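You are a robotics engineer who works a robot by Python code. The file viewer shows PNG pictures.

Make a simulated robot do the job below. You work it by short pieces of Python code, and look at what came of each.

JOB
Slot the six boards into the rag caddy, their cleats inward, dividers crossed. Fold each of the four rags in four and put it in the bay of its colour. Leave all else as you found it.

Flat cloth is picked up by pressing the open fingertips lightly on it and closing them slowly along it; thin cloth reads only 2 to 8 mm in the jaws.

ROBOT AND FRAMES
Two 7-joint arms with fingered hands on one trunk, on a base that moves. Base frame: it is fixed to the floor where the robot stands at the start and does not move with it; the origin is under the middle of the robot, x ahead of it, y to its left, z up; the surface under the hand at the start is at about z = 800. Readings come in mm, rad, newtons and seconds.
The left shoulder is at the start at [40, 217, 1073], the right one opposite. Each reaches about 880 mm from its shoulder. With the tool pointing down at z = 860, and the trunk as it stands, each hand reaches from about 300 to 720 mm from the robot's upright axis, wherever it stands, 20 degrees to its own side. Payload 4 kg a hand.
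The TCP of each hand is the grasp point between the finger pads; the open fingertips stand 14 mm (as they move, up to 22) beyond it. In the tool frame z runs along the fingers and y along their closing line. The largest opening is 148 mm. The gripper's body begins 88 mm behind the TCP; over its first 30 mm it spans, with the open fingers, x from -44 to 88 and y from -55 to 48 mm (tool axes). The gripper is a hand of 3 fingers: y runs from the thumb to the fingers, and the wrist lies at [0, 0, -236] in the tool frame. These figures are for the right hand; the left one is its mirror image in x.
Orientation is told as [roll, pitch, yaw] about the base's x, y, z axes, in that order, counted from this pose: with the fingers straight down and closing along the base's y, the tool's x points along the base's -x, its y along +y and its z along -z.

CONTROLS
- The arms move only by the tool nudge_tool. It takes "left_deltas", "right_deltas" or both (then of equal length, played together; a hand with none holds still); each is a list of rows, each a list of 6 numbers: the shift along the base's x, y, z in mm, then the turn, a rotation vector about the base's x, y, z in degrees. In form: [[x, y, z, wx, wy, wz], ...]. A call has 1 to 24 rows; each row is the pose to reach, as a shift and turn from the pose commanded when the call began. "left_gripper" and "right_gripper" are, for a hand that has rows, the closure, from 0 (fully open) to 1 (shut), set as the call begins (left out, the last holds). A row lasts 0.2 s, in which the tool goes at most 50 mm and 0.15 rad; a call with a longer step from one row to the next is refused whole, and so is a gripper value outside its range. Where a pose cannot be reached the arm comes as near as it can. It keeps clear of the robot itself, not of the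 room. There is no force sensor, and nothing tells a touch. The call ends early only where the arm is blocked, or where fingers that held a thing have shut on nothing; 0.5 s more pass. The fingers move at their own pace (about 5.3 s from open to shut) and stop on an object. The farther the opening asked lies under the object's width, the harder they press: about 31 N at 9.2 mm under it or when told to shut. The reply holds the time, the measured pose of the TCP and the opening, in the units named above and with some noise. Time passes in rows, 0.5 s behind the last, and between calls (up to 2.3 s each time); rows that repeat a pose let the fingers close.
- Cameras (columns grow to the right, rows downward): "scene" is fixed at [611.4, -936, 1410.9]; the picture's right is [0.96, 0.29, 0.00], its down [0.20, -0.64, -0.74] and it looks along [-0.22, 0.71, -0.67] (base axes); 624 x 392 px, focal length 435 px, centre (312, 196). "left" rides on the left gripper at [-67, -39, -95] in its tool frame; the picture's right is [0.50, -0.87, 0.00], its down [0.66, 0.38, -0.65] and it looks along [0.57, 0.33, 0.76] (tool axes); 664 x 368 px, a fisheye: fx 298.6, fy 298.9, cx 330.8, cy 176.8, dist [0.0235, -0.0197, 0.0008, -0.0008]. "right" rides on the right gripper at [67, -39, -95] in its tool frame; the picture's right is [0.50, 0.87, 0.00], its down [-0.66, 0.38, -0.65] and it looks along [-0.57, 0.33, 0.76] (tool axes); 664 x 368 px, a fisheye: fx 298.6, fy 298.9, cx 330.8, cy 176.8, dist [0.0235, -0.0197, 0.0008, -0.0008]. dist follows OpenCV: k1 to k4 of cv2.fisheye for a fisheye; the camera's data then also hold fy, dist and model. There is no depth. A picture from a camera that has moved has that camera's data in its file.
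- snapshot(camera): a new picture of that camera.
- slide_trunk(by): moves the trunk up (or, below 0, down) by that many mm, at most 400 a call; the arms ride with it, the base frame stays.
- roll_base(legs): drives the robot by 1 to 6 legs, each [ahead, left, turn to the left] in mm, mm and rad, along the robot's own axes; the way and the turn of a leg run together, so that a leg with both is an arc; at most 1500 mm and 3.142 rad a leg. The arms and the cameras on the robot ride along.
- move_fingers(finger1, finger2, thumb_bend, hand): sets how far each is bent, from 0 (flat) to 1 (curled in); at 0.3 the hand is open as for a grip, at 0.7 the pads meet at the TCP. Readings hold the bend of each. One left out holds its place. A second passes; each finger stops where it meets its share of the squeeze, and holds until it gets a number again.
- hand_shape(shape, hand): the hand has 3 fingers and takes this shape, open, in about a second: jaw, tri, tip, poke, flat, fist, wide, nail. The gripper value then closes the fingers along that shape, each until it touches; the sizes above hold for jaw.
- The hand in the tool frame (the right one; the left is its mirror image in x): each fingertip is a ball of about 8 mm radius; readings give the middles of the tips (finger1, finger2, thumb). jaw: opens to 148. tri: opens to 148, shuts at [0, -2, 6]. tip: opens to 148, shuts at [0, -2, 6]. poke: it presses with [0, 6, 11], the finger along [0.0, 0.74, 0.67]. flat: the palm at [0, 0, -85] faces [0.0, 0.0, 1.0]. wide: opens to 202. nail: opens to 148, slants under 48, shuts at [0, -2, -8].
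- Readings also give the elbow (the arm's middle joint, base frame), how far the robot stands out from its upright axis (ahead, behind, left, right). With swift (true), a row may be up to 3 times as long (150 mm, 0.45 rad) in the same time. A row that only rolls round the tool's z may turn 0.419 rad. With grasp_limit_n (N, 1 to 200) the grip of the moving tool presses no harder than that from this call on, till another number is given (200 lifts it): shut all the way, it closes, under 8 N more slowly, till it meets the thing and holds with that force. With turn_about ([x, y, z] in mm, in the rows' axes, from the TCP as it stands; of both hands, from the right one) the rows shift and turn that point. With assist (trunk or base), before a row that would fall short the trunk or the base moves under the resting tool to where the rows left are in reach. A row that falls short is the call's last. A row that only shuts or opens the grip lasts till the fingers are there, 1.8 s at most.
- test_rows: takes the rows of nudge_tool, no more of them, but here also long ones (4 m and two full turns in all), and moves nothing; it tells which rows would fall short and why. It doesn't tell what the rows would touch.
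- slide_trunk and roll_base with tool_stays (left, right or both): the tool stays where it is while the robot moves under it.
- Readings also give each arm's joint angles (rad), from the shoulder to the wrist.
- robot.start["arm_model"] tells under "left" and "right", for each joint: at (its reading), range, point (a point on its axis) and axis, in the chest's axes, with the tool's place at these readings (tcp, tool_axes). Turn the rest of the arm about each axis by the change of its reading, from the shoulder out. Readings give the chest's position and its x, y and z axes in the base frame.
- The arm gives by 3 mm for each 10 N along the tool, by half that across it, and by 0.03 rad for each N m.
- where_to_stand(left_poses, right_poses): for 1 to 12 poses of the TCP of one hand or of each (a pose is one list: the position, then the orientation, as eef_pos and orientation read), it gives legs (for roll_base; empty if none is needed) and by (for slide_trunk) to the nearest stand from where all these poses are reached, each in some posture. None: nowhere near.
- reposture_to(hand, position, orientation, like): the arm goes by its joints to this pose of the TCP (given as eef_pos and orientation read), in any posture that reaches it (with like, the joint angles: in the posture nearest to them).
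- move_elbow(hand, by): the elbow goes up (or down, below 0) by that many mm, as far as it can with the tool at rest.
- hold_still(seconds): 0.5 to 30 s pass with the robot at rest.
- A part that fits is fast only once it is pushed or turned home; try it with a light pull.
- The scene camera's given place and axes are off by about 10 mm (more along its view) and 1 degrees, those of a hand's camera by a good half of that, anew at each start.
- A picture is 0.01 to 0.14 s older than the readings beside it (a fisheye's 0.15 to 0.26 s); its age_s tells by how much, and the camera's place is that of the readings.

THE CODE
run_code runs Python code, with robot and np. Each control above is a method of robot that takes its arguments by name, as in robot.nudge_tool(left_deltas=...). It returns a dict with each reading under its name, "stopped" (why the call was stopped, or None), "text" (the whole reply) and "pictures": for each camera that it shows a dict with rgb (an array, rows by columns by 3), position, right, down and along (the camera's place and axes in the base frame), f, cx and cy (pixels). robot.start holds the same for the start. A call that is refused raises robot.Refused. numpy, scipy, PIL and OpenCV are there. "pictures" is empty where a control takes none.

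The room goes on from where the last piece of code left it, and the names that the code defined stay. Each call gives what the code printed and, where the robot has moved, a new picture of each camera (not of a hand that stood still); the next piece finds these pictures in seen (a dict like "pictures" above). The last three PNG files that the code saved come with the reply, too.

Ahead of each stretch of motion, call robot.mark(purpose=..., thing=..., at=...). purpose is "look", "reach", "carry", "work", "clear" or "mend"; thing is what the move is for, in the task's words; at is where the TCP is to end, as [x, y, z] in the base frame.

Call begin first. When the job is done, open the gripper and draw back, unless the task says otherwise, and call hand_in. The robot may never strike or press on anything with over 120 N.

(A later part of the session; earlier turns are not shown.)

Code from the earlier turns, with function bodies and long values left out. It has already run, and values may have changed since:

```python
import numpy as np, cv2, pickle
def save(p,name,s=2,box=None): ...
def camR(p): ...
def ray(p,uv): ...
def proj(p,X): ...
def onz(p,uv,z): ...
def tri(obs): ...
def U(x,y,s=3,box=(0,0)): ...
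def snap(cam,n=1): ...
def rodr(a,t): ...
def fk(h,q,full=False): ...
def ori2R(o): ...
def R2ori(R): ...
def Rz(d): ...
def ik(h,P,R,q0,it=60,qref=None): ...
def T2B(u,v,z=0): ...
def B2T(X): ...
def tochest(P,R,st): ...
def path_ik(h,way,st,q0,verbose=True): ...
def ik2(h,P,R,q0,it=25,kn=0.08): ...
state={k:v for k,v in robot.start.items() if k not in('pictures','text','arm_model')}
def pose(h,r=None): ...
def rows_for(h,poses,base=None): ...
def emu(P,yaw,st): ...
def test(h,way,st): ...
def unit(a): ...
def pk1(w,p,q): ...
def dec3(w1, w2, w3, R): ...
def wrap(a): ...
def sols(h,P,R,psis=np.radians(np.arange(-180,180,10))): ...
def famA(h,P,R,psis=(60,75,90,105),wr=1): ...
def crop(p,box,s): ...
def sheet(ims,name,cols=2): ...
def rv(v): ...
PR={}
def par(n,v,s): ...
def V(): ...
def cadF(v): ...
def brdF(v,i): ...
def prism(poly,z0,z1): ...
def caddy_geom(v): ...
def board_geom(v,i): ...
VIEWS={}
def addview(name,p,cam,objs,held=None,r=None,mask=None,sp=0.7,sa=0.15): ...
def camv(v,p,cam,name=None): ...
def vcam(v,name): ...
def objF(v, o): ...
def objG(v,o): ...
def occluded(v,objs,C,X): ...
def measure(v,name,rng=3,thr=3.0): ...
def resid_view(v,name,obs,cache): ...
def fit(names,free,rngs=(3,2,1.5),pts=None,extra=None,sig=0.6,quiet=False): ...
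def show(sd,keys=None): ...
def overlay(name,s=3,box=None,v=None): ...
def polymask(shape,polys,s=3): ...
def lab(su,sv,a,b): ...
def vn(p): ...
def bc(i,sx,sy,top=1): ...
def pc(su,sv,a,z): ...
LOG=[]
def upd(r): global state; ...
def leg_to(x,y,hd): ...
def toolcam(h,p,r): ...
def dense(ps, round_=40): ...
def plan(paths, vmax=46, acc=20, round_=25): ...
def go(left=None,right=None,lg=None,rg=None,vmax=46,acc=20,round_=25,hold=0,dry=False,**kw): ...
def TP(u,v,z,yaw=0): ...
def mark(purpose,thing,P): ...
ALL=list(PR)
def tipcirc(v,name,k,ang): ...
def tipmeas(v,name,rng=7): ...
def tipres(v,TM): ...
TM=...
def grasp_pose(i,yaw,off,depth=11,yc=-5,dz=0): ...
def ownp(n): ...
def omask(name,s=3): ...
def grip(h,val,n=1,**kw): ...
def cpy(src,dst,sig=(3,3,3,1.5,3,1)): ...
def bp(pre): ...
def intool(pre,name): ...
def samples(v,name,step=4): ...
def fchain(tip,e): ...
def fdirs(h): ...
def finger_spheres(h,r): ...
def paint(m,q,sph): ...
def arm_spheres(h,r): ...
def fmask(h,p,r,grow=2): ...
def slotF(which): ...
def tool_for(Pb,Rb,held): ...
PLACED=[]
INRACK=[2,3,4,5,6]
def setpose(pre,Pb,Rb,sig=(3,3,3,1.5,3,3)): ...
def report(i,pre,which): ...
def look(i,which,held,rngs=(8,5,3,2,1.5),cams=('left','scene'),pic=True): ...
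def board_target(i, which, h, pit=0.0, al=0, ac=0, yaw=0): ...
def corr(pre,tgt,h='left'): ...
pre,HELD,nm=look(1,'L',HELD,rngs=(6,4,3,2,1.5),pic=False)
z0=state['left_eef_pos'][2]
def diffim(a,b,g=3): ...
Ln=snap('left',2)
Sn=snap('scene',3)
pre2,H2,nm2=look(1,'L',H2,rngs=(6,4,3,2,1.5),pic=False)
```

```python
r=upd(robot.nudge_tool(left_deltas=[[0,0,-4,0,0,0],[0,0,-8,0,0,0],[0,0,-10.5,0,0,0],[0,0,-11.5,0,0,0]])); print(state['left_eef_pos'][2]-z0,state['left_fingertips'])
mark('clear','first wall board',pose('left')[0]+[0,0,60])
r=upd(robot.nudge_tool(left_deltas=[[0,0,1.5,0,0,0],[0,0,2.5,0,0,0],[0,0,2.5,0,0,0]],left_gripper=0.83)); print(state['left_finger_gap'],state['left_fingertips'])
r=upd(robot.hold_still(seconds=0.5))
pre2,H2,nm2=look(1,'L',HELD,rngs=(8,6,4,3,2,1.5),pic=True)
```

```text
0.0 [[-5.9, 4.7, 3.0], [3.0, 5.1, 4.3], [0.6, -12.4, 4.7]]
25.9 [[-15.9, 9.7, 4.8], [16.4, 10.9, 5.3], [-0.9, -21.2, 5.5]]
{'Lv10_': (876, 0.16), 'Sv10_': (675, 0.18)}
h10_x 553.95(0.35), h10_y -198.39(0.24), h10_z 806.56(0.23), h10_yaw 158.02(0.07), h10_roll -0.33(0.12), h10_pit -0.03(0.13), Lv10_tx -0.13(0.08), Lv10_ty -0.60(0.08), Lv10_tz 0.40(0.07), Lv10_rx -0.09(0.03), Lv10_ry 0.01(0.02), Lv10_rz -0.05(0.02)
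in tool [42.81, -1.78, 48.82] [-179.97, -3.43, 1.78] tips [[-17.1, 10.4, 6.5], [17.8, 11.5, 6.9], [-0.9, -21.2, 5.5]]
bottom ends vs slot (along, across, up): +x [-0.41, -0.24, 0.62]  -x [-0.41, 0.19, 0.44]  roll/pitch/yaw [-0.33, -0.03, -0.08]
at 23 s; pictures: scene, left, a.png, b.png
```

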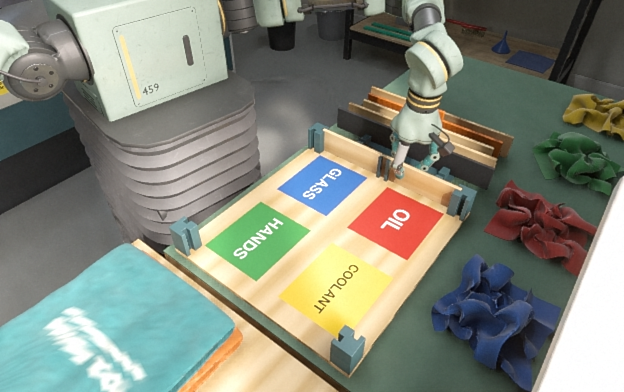

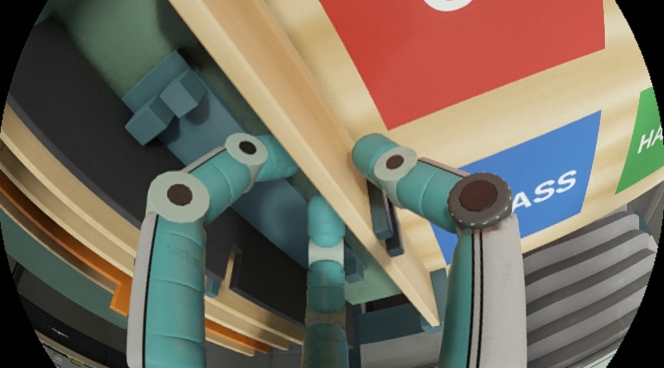

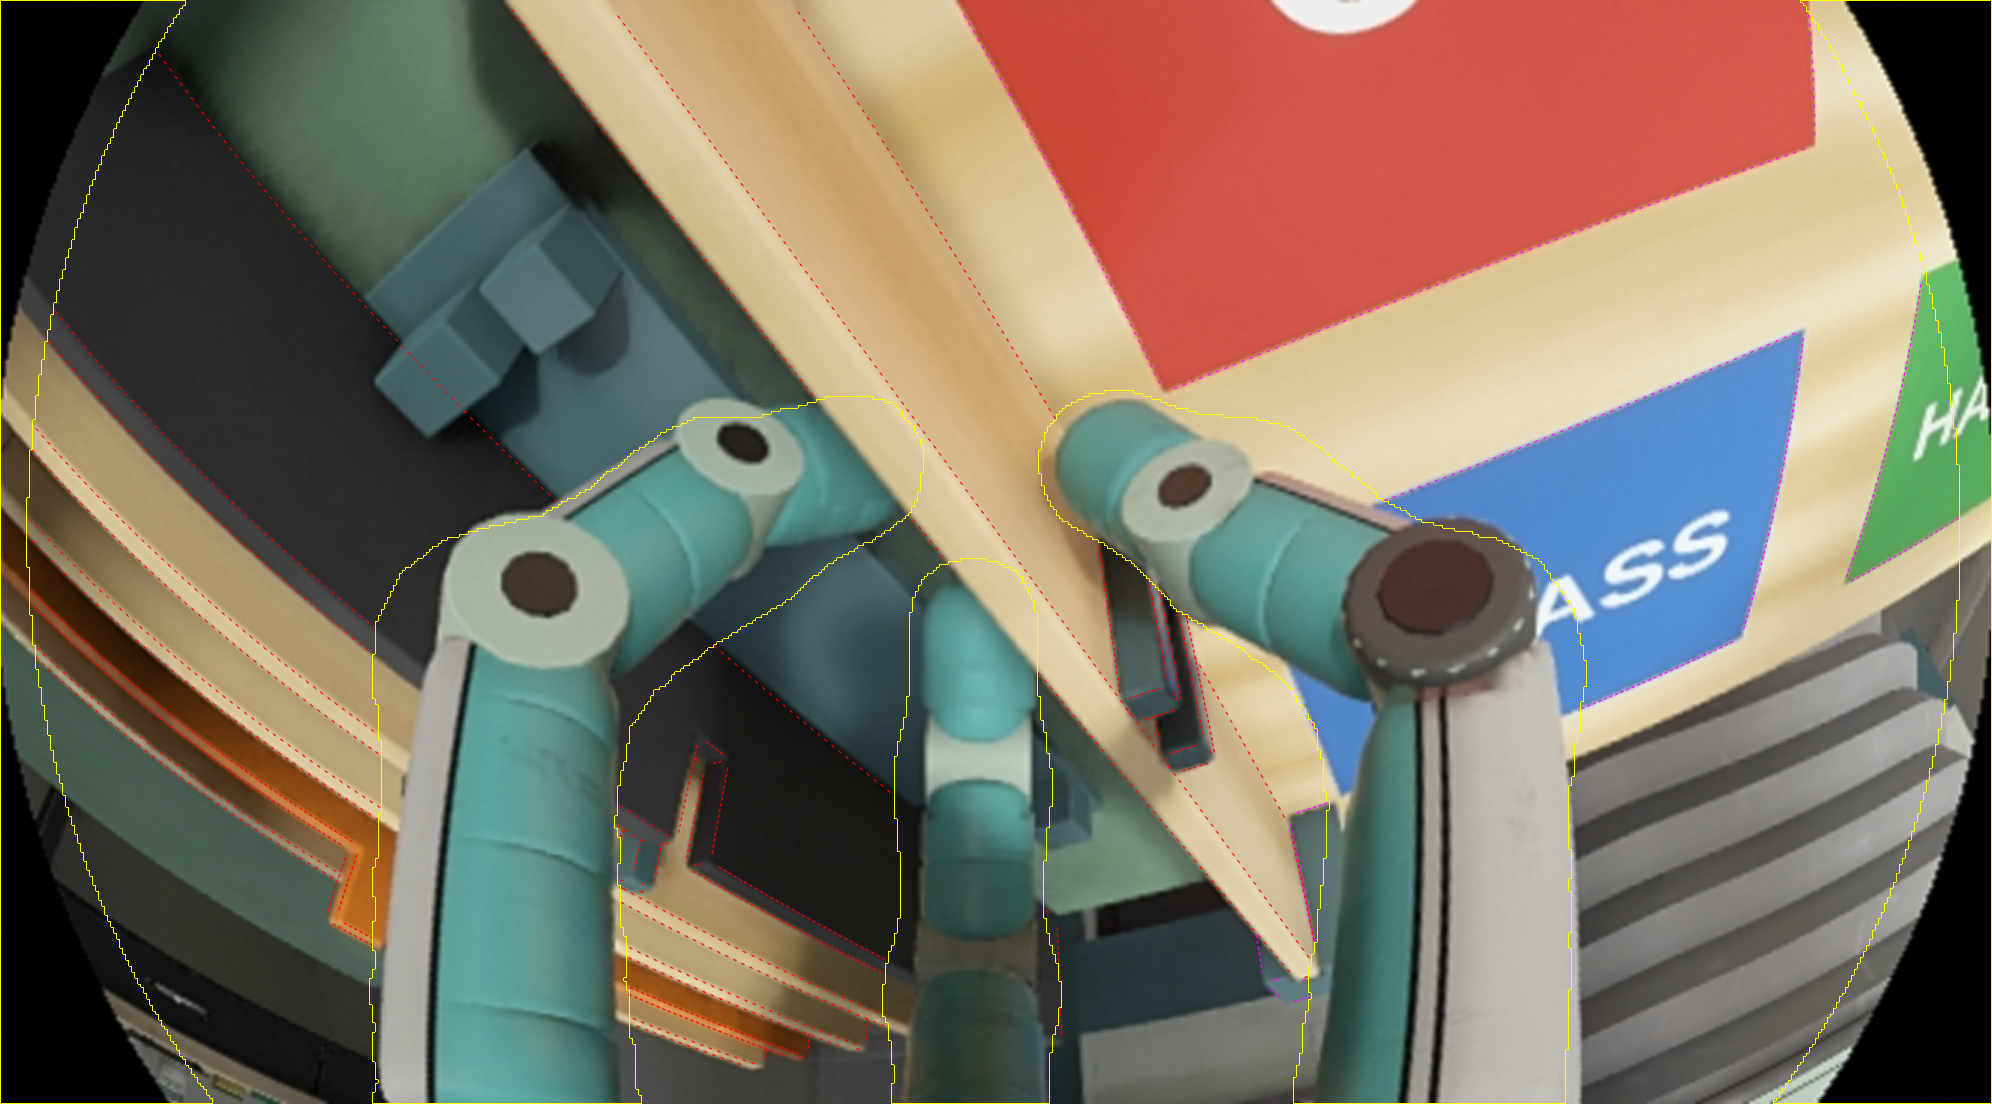

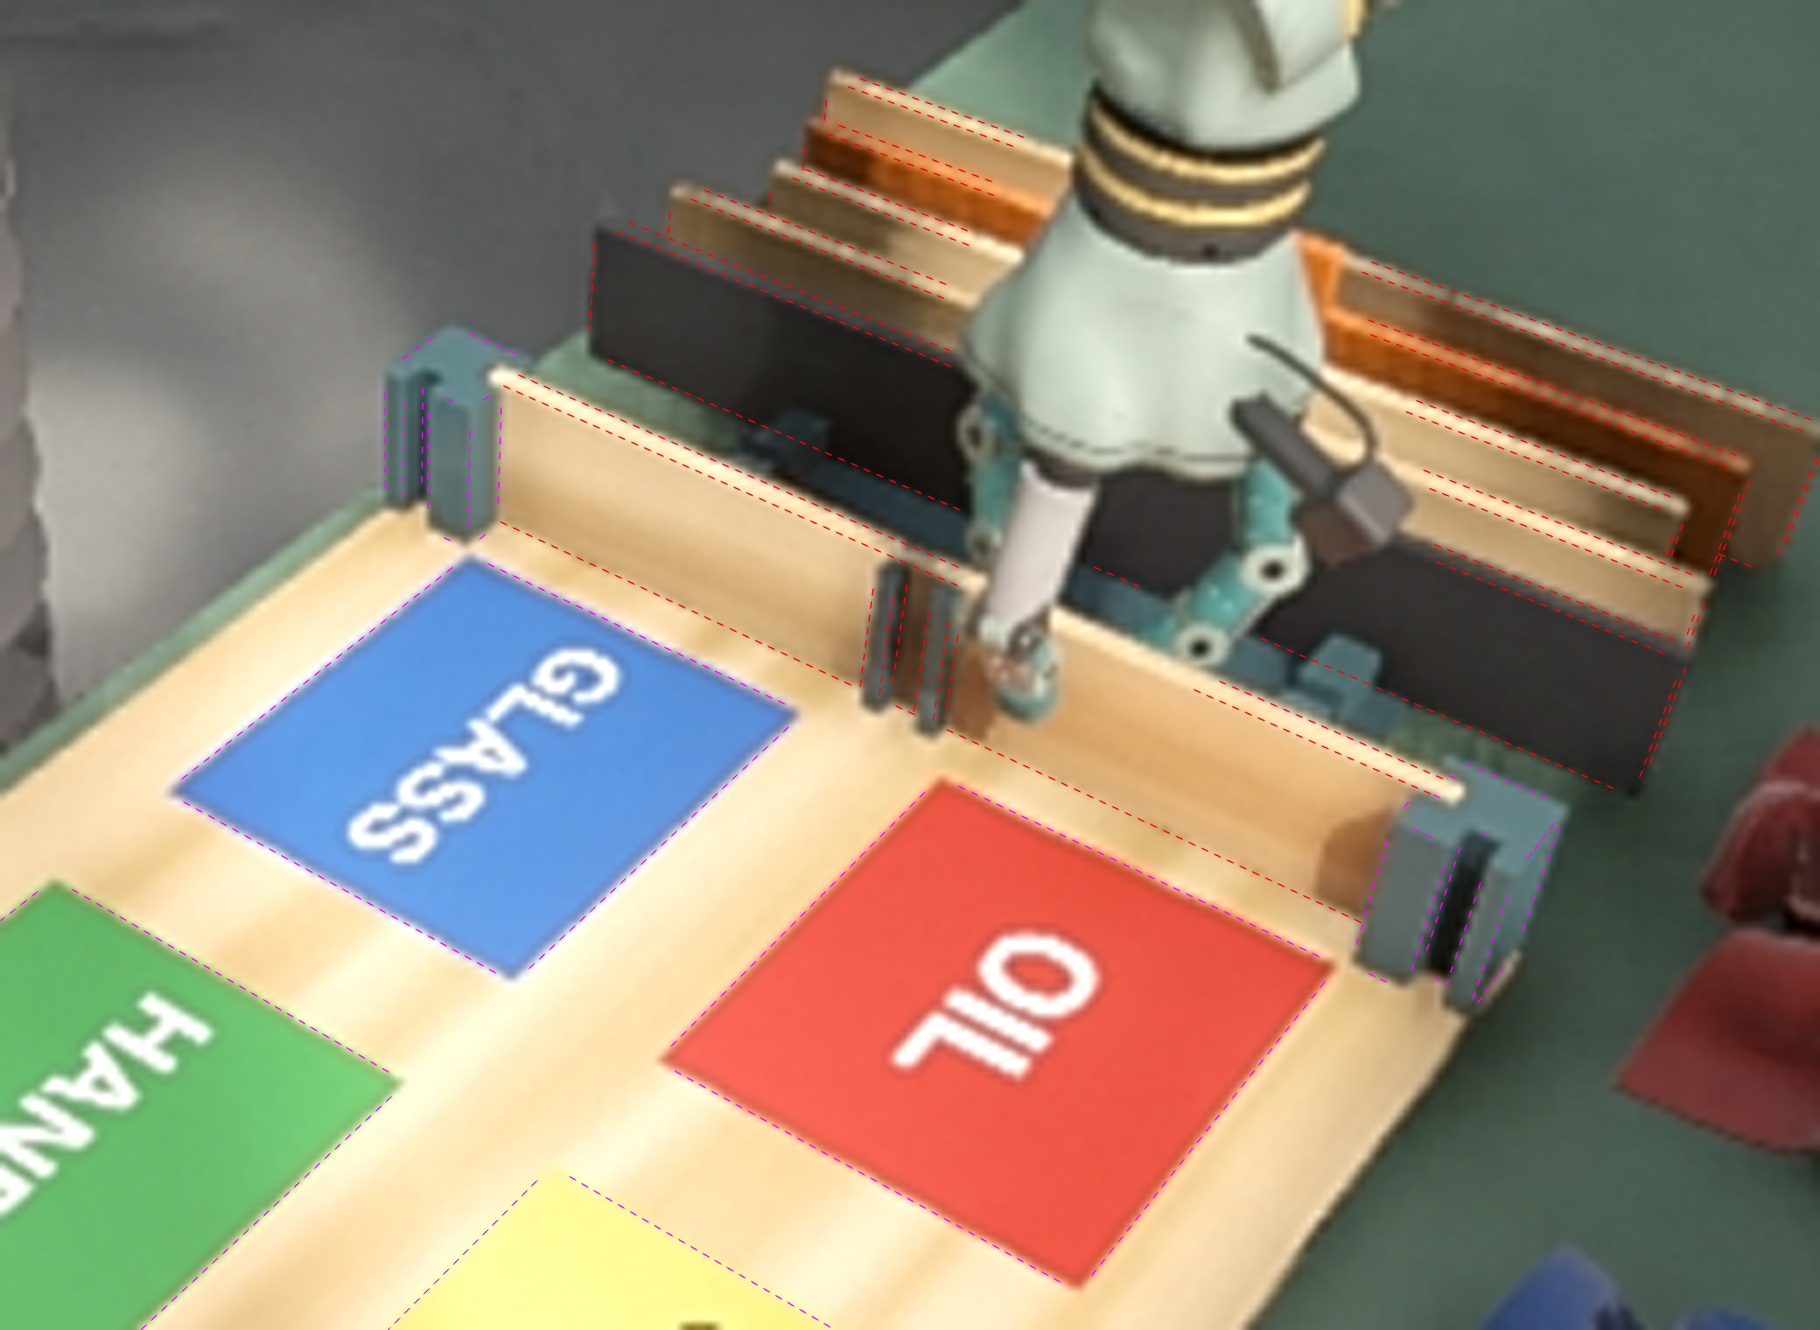

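```python
PLACED.append((1,pre2))
for i in range(2,7):
    PR['b%droll'%i][1]=0;PR['b%droll'%i][2]=0.6
PR['b2roll'][0]=0; PR['b2z'][0]=804.9; PR['DH'][0]=54; c=brdF(V(),2); 
PR['b2x'][0]+=0.7;PR['b2y'][0]+=1.7
for n in('L2','L3','L1','R1'):
    for a in'xyz': PR[n+'t'+a][2]=1.5
NV=['S0','R0','L0','L1','R1','L2','L3','Lv2_','Sv2_','Lv10_','Sv10_']
BASEP=[k for k in ALL]+ownp('L3')+['tipr','tipz']
free=list(dict.fromkeys(BASEP+ownp('Lv2_')+ownp('Lv10_')+bp('h2_')+bp('h10_')))
sd=fit(NV,free,rngs=(3,2,1.5),extra=lambda v:tipres(v,TM))
show(sd,[k for k in sd if k[:-2] not in VIEWS]); report(1,'h10_','L')
```

```text
{'S0': (809, 0.2), 'R0': (938, 0.17), 'L0': (364, 0.1), 'L1': (694, 0.15), 'R1': (224, 0.12), 'L2': (846, 0.11), 'L3': (896, 0.11), 'Lv2_': (849, 0.1), 'Sv2_': (691, 0.17), 'Lv10_': (883, 0.14), 'Sv10_': (677, 0.17)}
cx 479.48(0.50), cy -382.45(0.50), cyaw -21.90(0.09), z0 806.25(0.66), Hu 191.25(0.34), Hv 211.41(0.38), pw 34.52(0.12), so 7.86(0.14), sw 10.10(0.16), sd 9.90(0.22), ph 54.73(0.16), lcu 89.15(0.16), lcv 99.28(0.18), lu 64.91(0.12), lv 74.98(0.13), pm 0.00(2.00), pt 8.00(2.00), T 7.88(0.03), H 53.88(0.20), Ls 329.68(0.67), Ll 369.49(0.76), Ds 345.25(0.81), Dl 385.65(0.84), DH 53.86(0.24), cg 12.18(0.22), cw 6.79(0.16), cd 7.92(0.07), ct -0.24(0.14), hw 29.71(0.24), hh 22.13(0.18), nw 11.86(0.30), nd 27.83(0.52), b1x 578.87(0.54), b1y -135.97(0.61), b1z 805.19(0.67), b1yaw 158.05(0.10), b1roll -0.25(0.11), b1pit 0.01(0.04), b2x 591.43(0.57), b2y -104.06(0.66), b2z 805.06(0.70), b2yaw 158.11(0.10), b2roll -0.12(0.17), b2pit 0.03(0.03), b3x 604.26(0.59), b3y -72.48(0.72), b3z 805.09(0.68), b3yaw 158.01(0.10), b3roll -0.38(0.20), b3pit -0.02(0.03), b4x 617.29(0.63), b4y -40.24(0.79), b4z 805.20(0.69), b4yaw 158.01(0.11), b4roll -0.98(0.33), b4pit -0.02(0.04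), b5x 629.98(0.67), b5y -8.85(0.84), b5z 805.16(0.71), b5yaw 158.06(0.12), b5roll -0.44(0.24), b5pit -0.00(0.04), b6x 642.59(0.73), b6y 22.66(0.90), b6z 805.29(0.70), b6yaw -21.96(0.13), b6roll 0.50(0.25), b6pit 0.00(0.04), lefttx 1.80(0.29), leftrx -0.27(0.07), leftty -5.32(0.38), leftry 0.15(0.09), lefttz -0.85(0.53), leftrz -0.70(0.09), righttx 0.95(0.41), rightrx -0.31(0.14), rightty -1.13(0.42), rightry 0.06(0.15), righttz 18.20(0.38), rightrz -0.88(0.11), scenetx -8.51(1.27), scenerx -0.02(0.04), scenety 1.26(0.79), scenery 0.87(0.08), scenetz 1.41(1.46), scenerz 0.30(0.07), tipr 8.69(0.19), tipz -1.03(0.49), h2_x 557.52(0.58), h2_y -198.36(0.58), h2_z 871.85(0.67), h2_yaw 156.92(0.12), h2_roll -0.71(0.11), h2_pit 3.14(0.15), h10_x 554.12(0.60), h10_y -198.44(0.59), h10_z 806.73(0.70), h10_yaw 158.03(0.12), h10_roll -0.33(0.13), h10_pit -0.01(0.15)
bottom ends vs slot (along, across, up): +x [-0.62, -0.26, 0.5]  -x [-0.62, 0.12, 0.47]  roll/pitch/yaw [-0.33, -0.01, -0.07]
at 23 s; pictures: none, as the robot has not moved
```

```python
def settle(): return upd(robot.hold_still(seconds=0.5))
G=grasp_pose(3,0,43,depth=11,yc=-5.3); P,R=pose('left')
mark('reach','second wall board',G[0])
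r=go(left=[(P+[0,0,42],R),(G[0]+[0,0,42],G[1]),(G[0]+[0,0,24],G[1])],vmax=40,acc=14,round_=14); settle()
pre,H,nm=look(3,None,(lambda Pb,Rb,P,R:((Pb-P)@R,R.T@Rb))(*brdF(V(),3),*pose('left')),rngs=(3,2,1.5),cams=('left',))
```

```text
left rows 7 T [630.1 166.2 878.1] err [0.3 0.3 0.1] [0.11, 0.27, -0.01] gap 25.2 q [1.9, 1.12, -1.89, 1.67, -2.02, 1.86, -1.46]
{'Lv11_': (794, 0.18)}
h11_x 603.69(0.71), h11_y -72.13(0.44), h11_z 804.60(0.70), h11_yaw 158.03(0.10), h11_roll -0.10(0.13), h11_pit -0.12(0.30), Lv11_tx -0.04(0.09), Lv11_ty 0.67(0.10), Lv11_tz 0.47(0.07), Lv11_rx 0.04(0.03), Lv11_ry -0.11(0.02), Lv11_rz -0.03(0.02)
in tool [42.87, -6.12, 73.79] [179.97, -0.09, -0.08] tips [[-17.1, 10.4, 6.5], [17.8, 10.0, 5.7], [-0.9, -21.2, 5.5]]
at 26 s; pictures: scene, left, a.png
```

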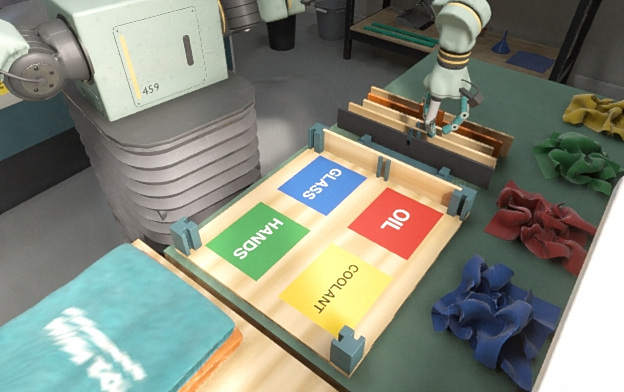

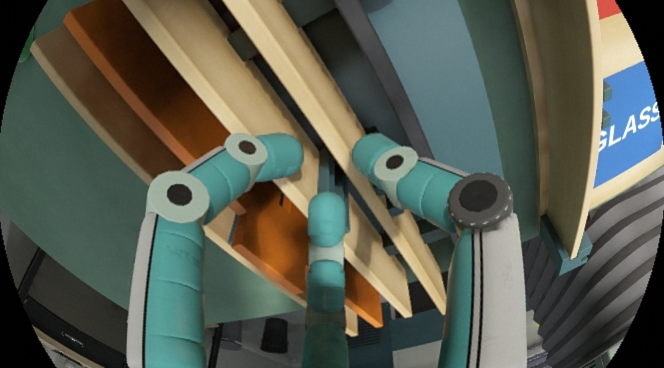

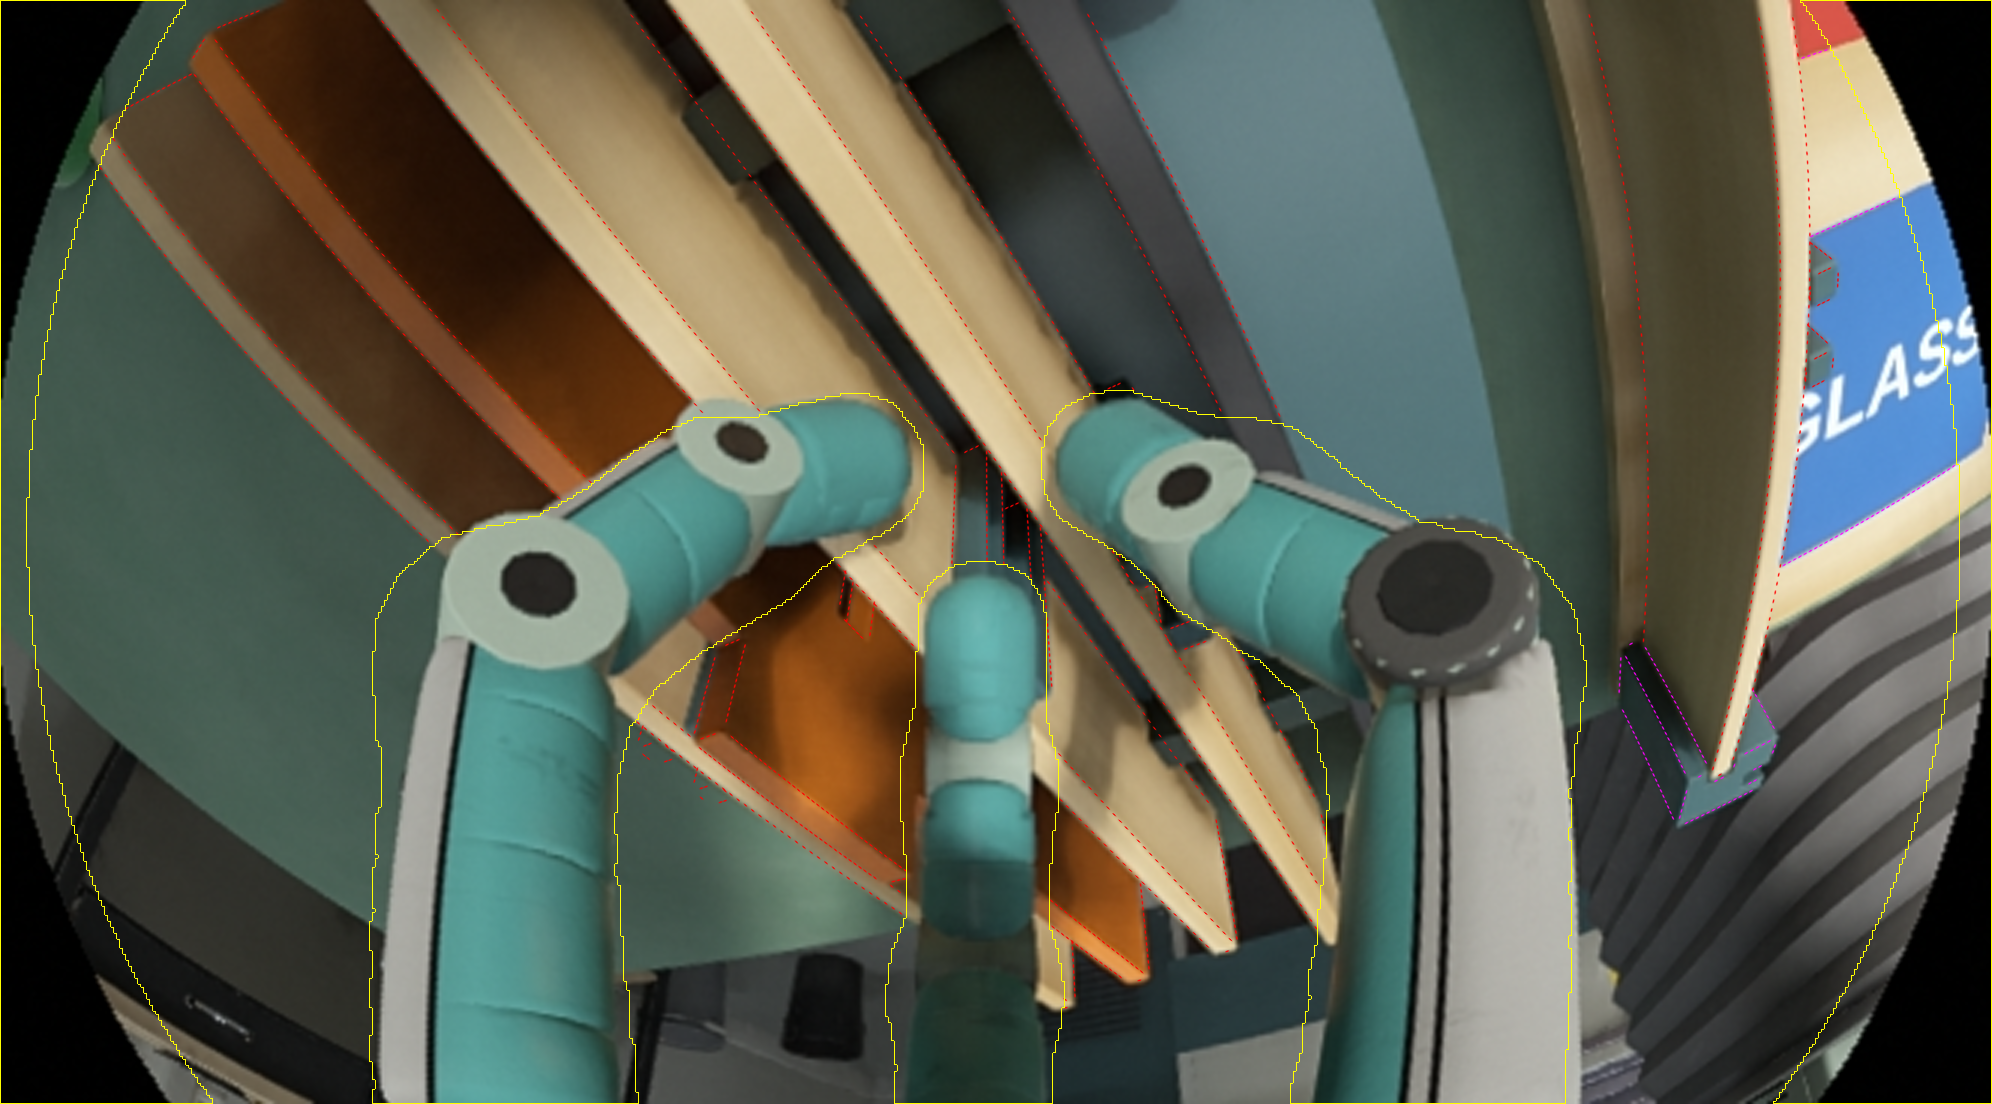

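```python
save(VIEWS[nm[0]]['p'],'a.png',10,(190,180,320,310))
for w in ([TP(543,265,950,0),TP(680,30,950,-45),TP(766,-133,930,-90),TP(766,-133,853,-90)],[TP(630,166,950,0),TP(560,-80,950,70),TP(408,-133,935,90),TP(408,-133,853,90)],[TP(630,195,950,90),TP(630,195,855,179),TP(630,195,950,179),TP(590,-100,950,90),TP(543,-380,935,0),TP(543,-380,853,0)]):
    go(left=w,dry=True)
```

```text
18 rows; left hand would fall short: row 16, 17 (row 16: joint 7 at its end (1 is at the shoulder); short by 17.0 mm and 0.052 rad; another posture of the arm reaches the last pose; with assist the robot looks for a place from which the rows are in reach)
left fingertips at the last pose, as now bent (base frame): [[662.0, -432.0, 847.0], [675.0, -400.0, 847.0], [640.0, -405.0, 847.0]]
18 rows; every row is in reach
left fingertips at the last pose, as now bent (base frame): [[325.0, -258.0, 847.0], [312.0, -290.0, 847.0], [347.0, -285.0, 847.0]]
51 rows; every row is in reach
left fingertips at the last pose, as now bent (base frame): [[379.0, -554.0, 847.0], [347.0, -541.0, 847.0], [352.0, -577.0, 847.0]]
at 26 s; pictures: scene, a.png
```

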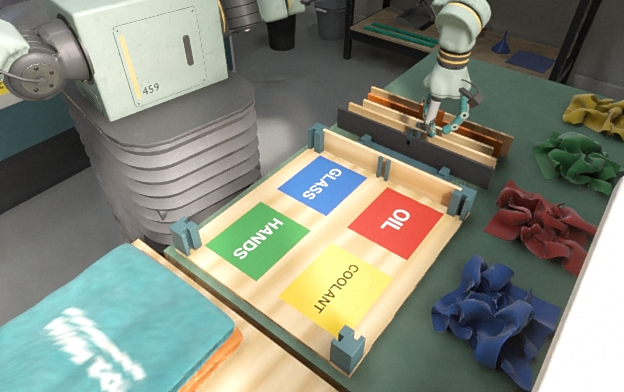

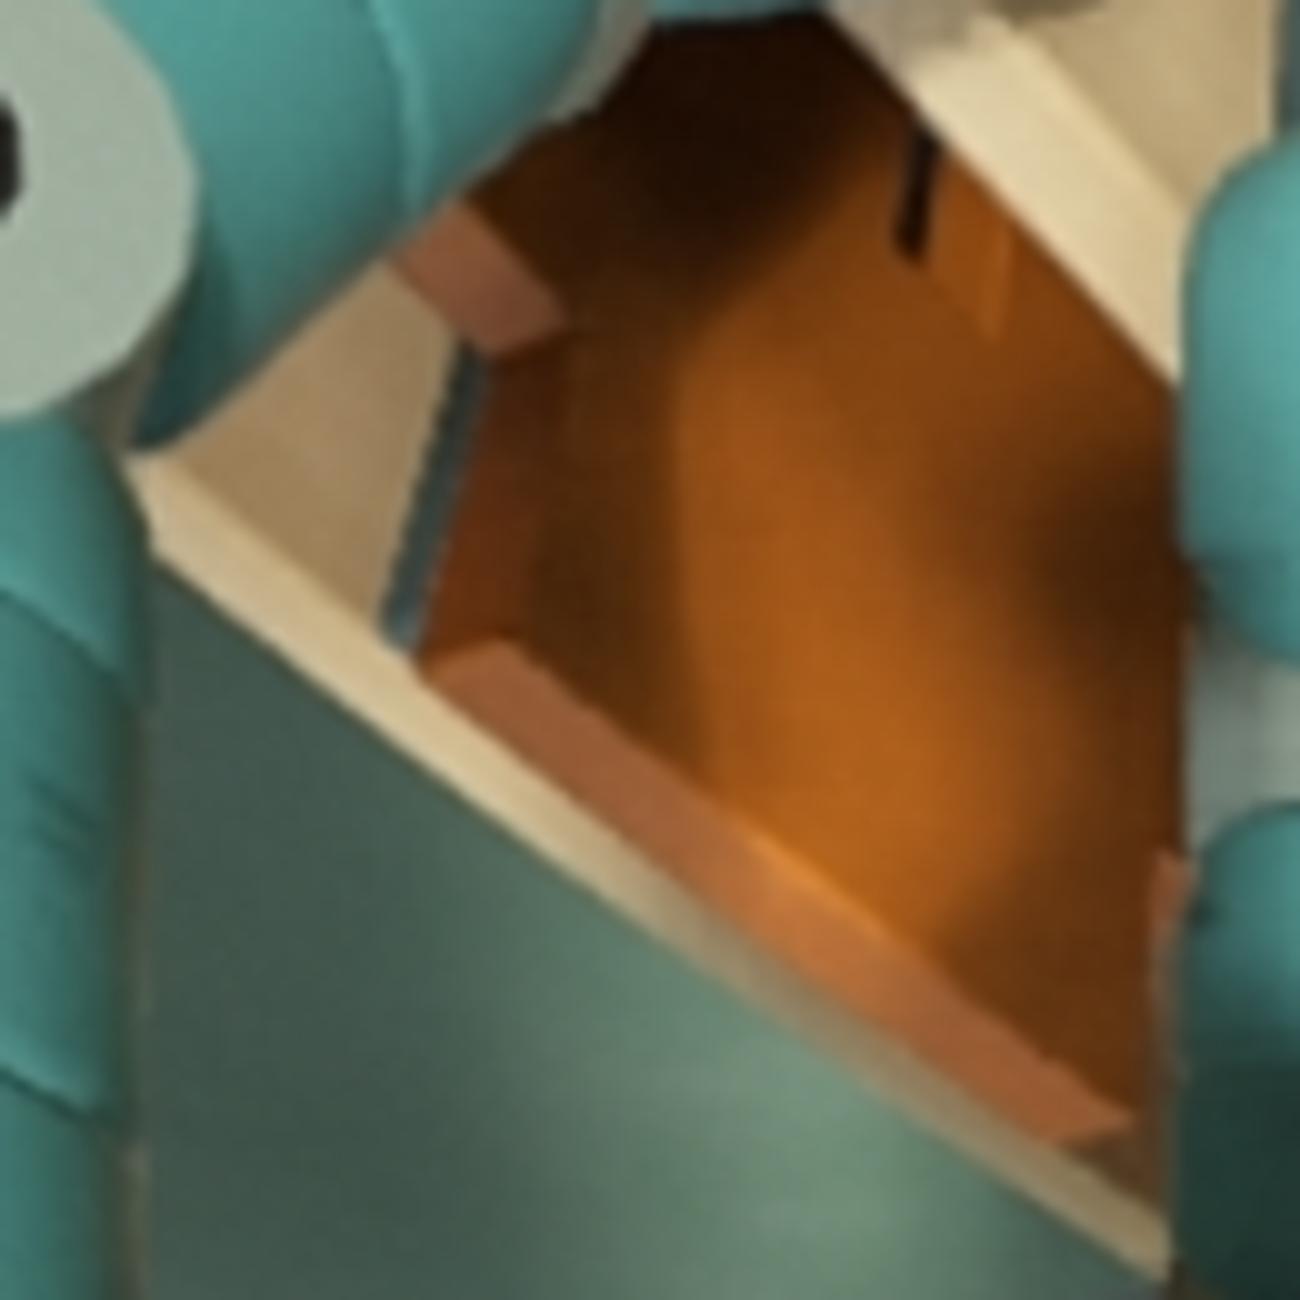

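```python
PR['b6yaw'][0]+=180;PR['b6yaw'][1]+=180;PR['b6roll'][0]*=-1;PR['b6pit'][0]*=-1
def held_guess(i,droop):
    Pb,Rb=brdF(V(),i); P,R=pose('left'); hp,hR=(Pb-P)@R,R.T@Rb
    D=rv([0,-droop,0]); c=np.array([0,0,5.]); return c+D@(hp-c)+[0,0,0.5],D@hR
def descend_grip(pre,i,off,depth=11,yc=-5.0,dz=0):
    hp,hR,_=intool(pre,nm[0]); top=(PR['DH'][0] if i in(2,5) else PR['H'][0])+dz
    X=hp+hR@[0,0,top-depth]; P,R=pose('left'); d=X-[off,yc,6]; d[2]=(G[0]-P)@R[:,2]
    go(left=[(P+R@d,G[1])],acc=12); grip('left',1.0)
descend_grip(pre,3,43,yc=-5.3); HELD=held_guess(3,3.5); INRACK.remove(3)
P,R=pose('left'); SL=slotF('N'); tg=tool_for(*board_target(3,'N',70,0.6),HELD)
mark('carry','second wall board',tool_for(*SL,HELD)[0])
w=[(P+[0,0,50],R),(P+[0,0,102],R),TP(560,-60,957,72),(tg[0]+[0,0,22],tg[1]),tg]
r=go(left=w,vmax=42,acc=11,round_=25); settle()
pre,HELD,nm=look(3,'N',HELD,rngs=(12,8,5,3,2,1.5))
```

```text
left rows 3 T [630.3 163.7 859.5] err [-0.3 -1.7  5.5] [-0.02, 0.26, -0.01] gap 25.0 q [1.85, 1.12, -1.88, 1.68, -2.02, 1.8, -1.43]
gap 9.1 [[-6.1, 4.2, 3.4], [4.3, 4.4, 5.0], [-0.1, -13.9, 4.5]] [629.9 165.2 853.9]
left rows 20 T [ 404.6 -131.9  927.9] err [-0.6 -0.2 -0. ] [-0.05, 0.12, -0.29] gap 9.1 q [1.64, 0.48, -1.25, 2.41, -2.04, 2.13, 1.4]
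{'Lv12_': (368, 0.11), 'Sv12_': (890, 0.19)}
h12_x 312.36(0.16), h12_y -314.12(0.28), h12_z 880.69(0.23), h12_yaw -112.78(0.09), h12_roll 0.43(0.11), h12_pit -0.39(0.16), Lv12_tx -1.16(0.24), Lv12_ty -0.55(0.28), Lv12_tz -0.95(0.32), Lv12_rx 0.06(0.07), Lv12_ry -0.20(0.06), Lv12_rz -0.15(0.04)
in tool [40.79, -3.93, 49.26] [-179.8, -2.13, 0.5] tips [[-6.1, 4.2, 3.4], [2.8, 4.5, 5.0], [0.4, -13.0, 4.8]]
bottom ends vs slot (along, across, up): +x [-1.09, -5.05, 75.7]  -x [-1.04, 0.63, 73.19]  roll/pitch/yaw [0.43, -0.39, -0.88]
at 34 s; pictures: scene, left, a.png, b.png
```

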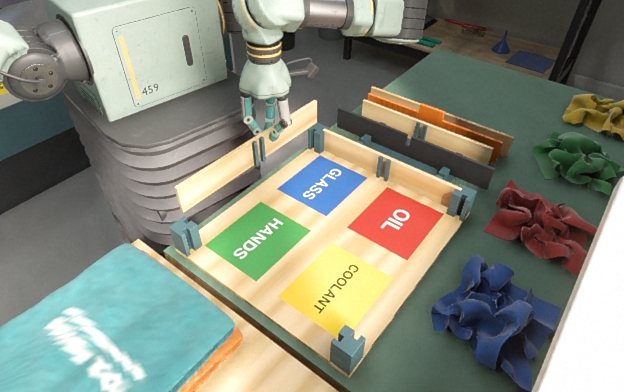

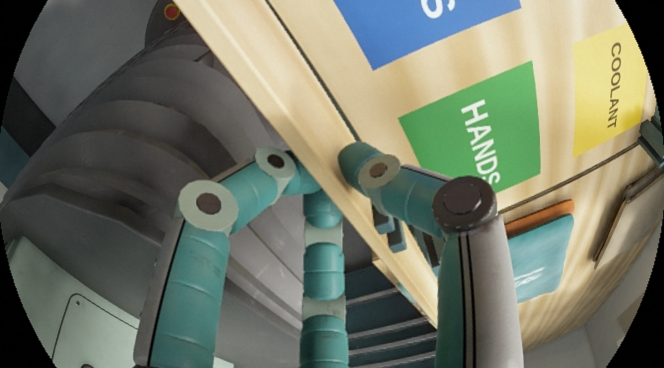

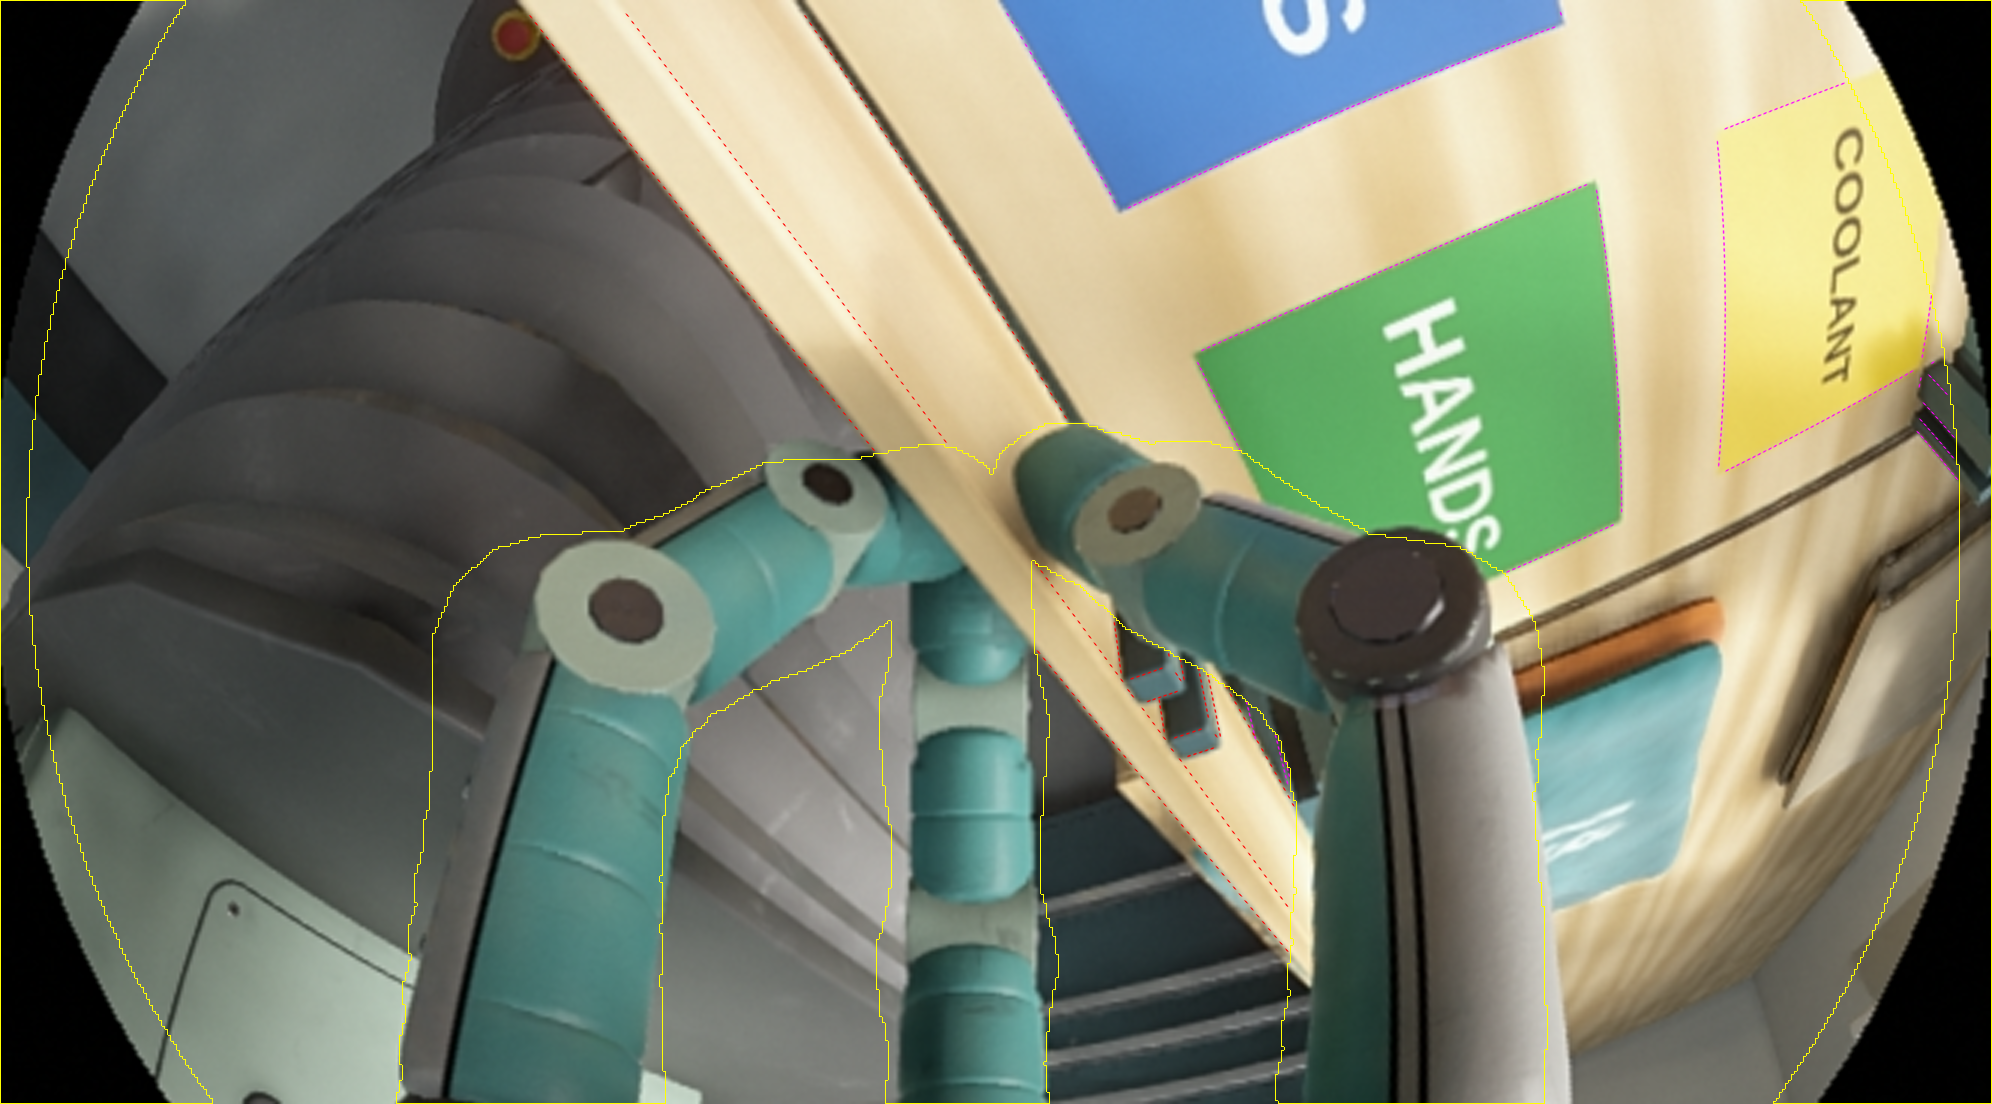

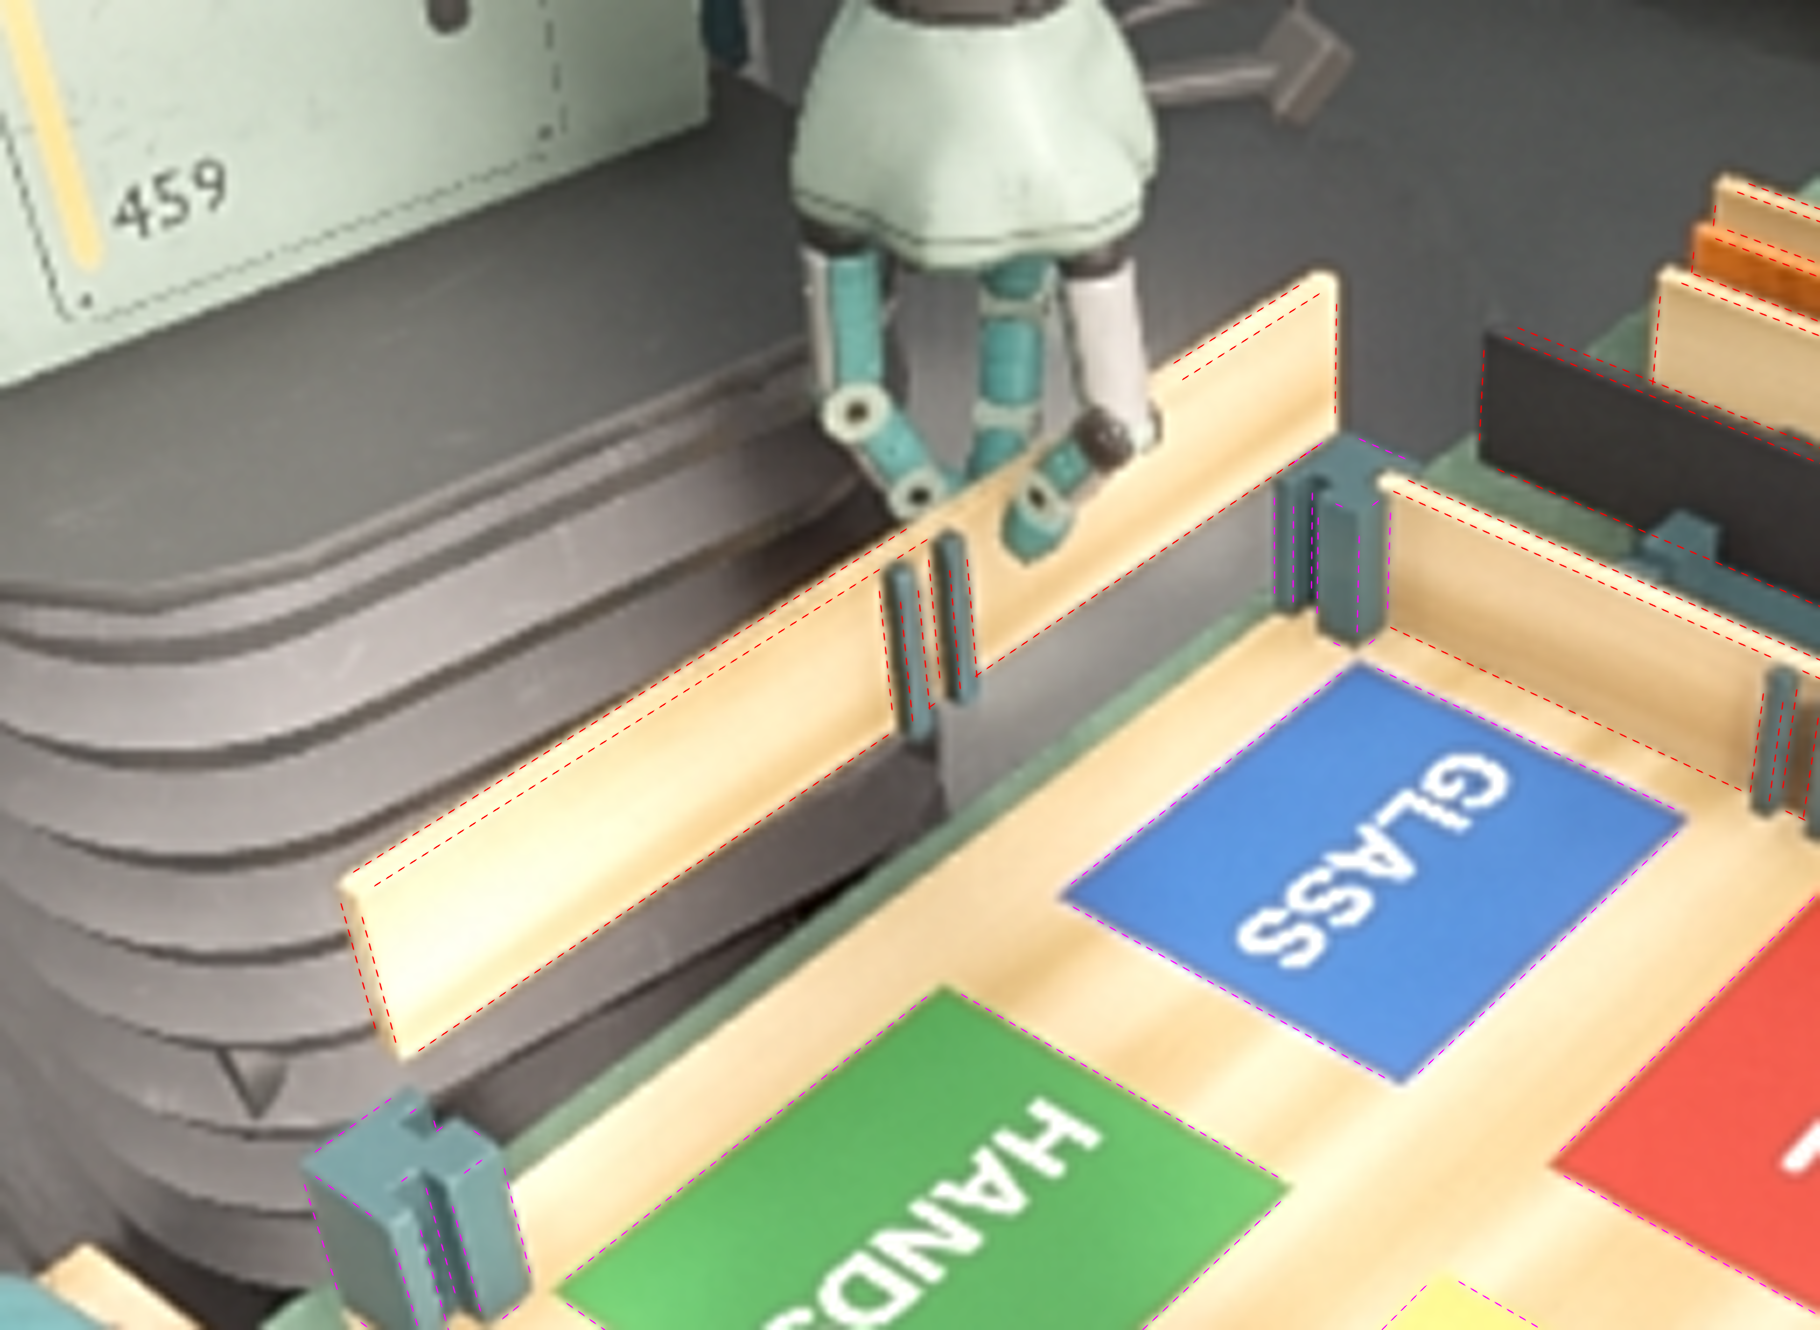

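```python
r=go(left=[corr(pre,board_target(3,'N',58.5,0.5))],acc=6); settle()
pre,HELD,nm=look(3,'N',HELD,rngs=(4,3,2,1.5),pic=False)
def insert(i,which,pre,top=56.5,mid=43):
    r=go(left=[corr(pre,board_target(i,which,top,0.5)),corr(pre,board_target(i,which,mid,0.3))],vmax=5,acc=2,round_=1); settle()
e=report(3,pre,'N')
if abs(e[:,:2]).max()<2.0:
    mark('work','second wall board into its slots',corr(pre,board_target(3,'N',0,0))[0])
    insert(3,'N',pre); pre,HELD,nm=look(3,'N',HELD,rngs=(6,4,3,2,1.5),pic=False)
```

```text
left rows 3 T [ 407.  -134.3  914.6] err [ 0.3 -0.6  0.4] [0.09, -0.31, 0.08] gap 9.1 q [1.62, 0.47, -1.29, 2.4, -2.07, 2.13, 1.41]
{'Lv13_': (360, 0.1), 'Sv13_': (890, 0.18)}
h13_x 314.74(0.16), h13_y -316.49(0.27), h13_z 866.38(0.23), h13_yaw -111.74(0.09), h13_roll 0.23(0.11), h13_pit 0.57(0.16), Lv13_tx -1.26(0.22), Lv13_ty -0.73(0.27), Lv13_tz -1.08(0.31), Lv13_rx 0.07(0.07), Lv13_ry -0.19(0.06), Lv13_rz -0.17(0.04)
in tool [41.05, -4.01, 49.36] [-179.82, -1.99, 0.45] tips [[-6.1, 4.2, 3.4], [2.8, 4.5, 5.0], [0.4, -13.0, 4.8]]
bottom ends vs slot (along, across, up): +x [0.24, 1.4, 58.28]  -x [0.26, 0.36, 61.97]  roll/pitch/yaw [0.23, 0.57, 0.16]
bottom ends vs slot (along, across, up): +x [0.24, 1.4, 58.28]  -x [0.26, 0.36, 61.97]  roll/pitch/yaw [0.23, 0.57, 0.16]
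left rows 5 T [ 406.4 -134.6  898.7] err [-0.2 -0.8  0.5] [0.17, 0.17, 0.15] gap 9.1 q [1.58, 0.48, -1.32, 2.42, -2.1, 2.1, 1.42]
{'Lv14_': (351, 0.1), 'Sv14_': (885, 0.18)}
h14_x 314.79(0.17), h14_y -314.29(0.28), h14_z 848.41(0.24), h14_yaw -111.58(0.12), h14_roll -0.11(0.12), h14_pit 3.64(0.19), Lv14_tx -1.29(0.21), Lv14_ty -0.84(0.25), Lv14_tz -0.79(0.31), Lv14_rx 0.01(0.07), Lv14_ry -0.18(0.06), Lv14_rz -0.19(0.04)
in tool [38.36, -4.34, 51.26] [-179.67, -5.27, 0.26] tips [[-6.1, 4.2, 3.4], [4.7, 3.7, 5.5], [0.4, -13.0, 4.8]]
bottom ends vs slot (along, across, up): +x [-2.2, 1.14, 30.45]  -x [-1.45, -0.92, 53.88]  roll/pitch/yaw [-0.11, 3.64, 0.32]
at 37 s; pictures: scene, left
```

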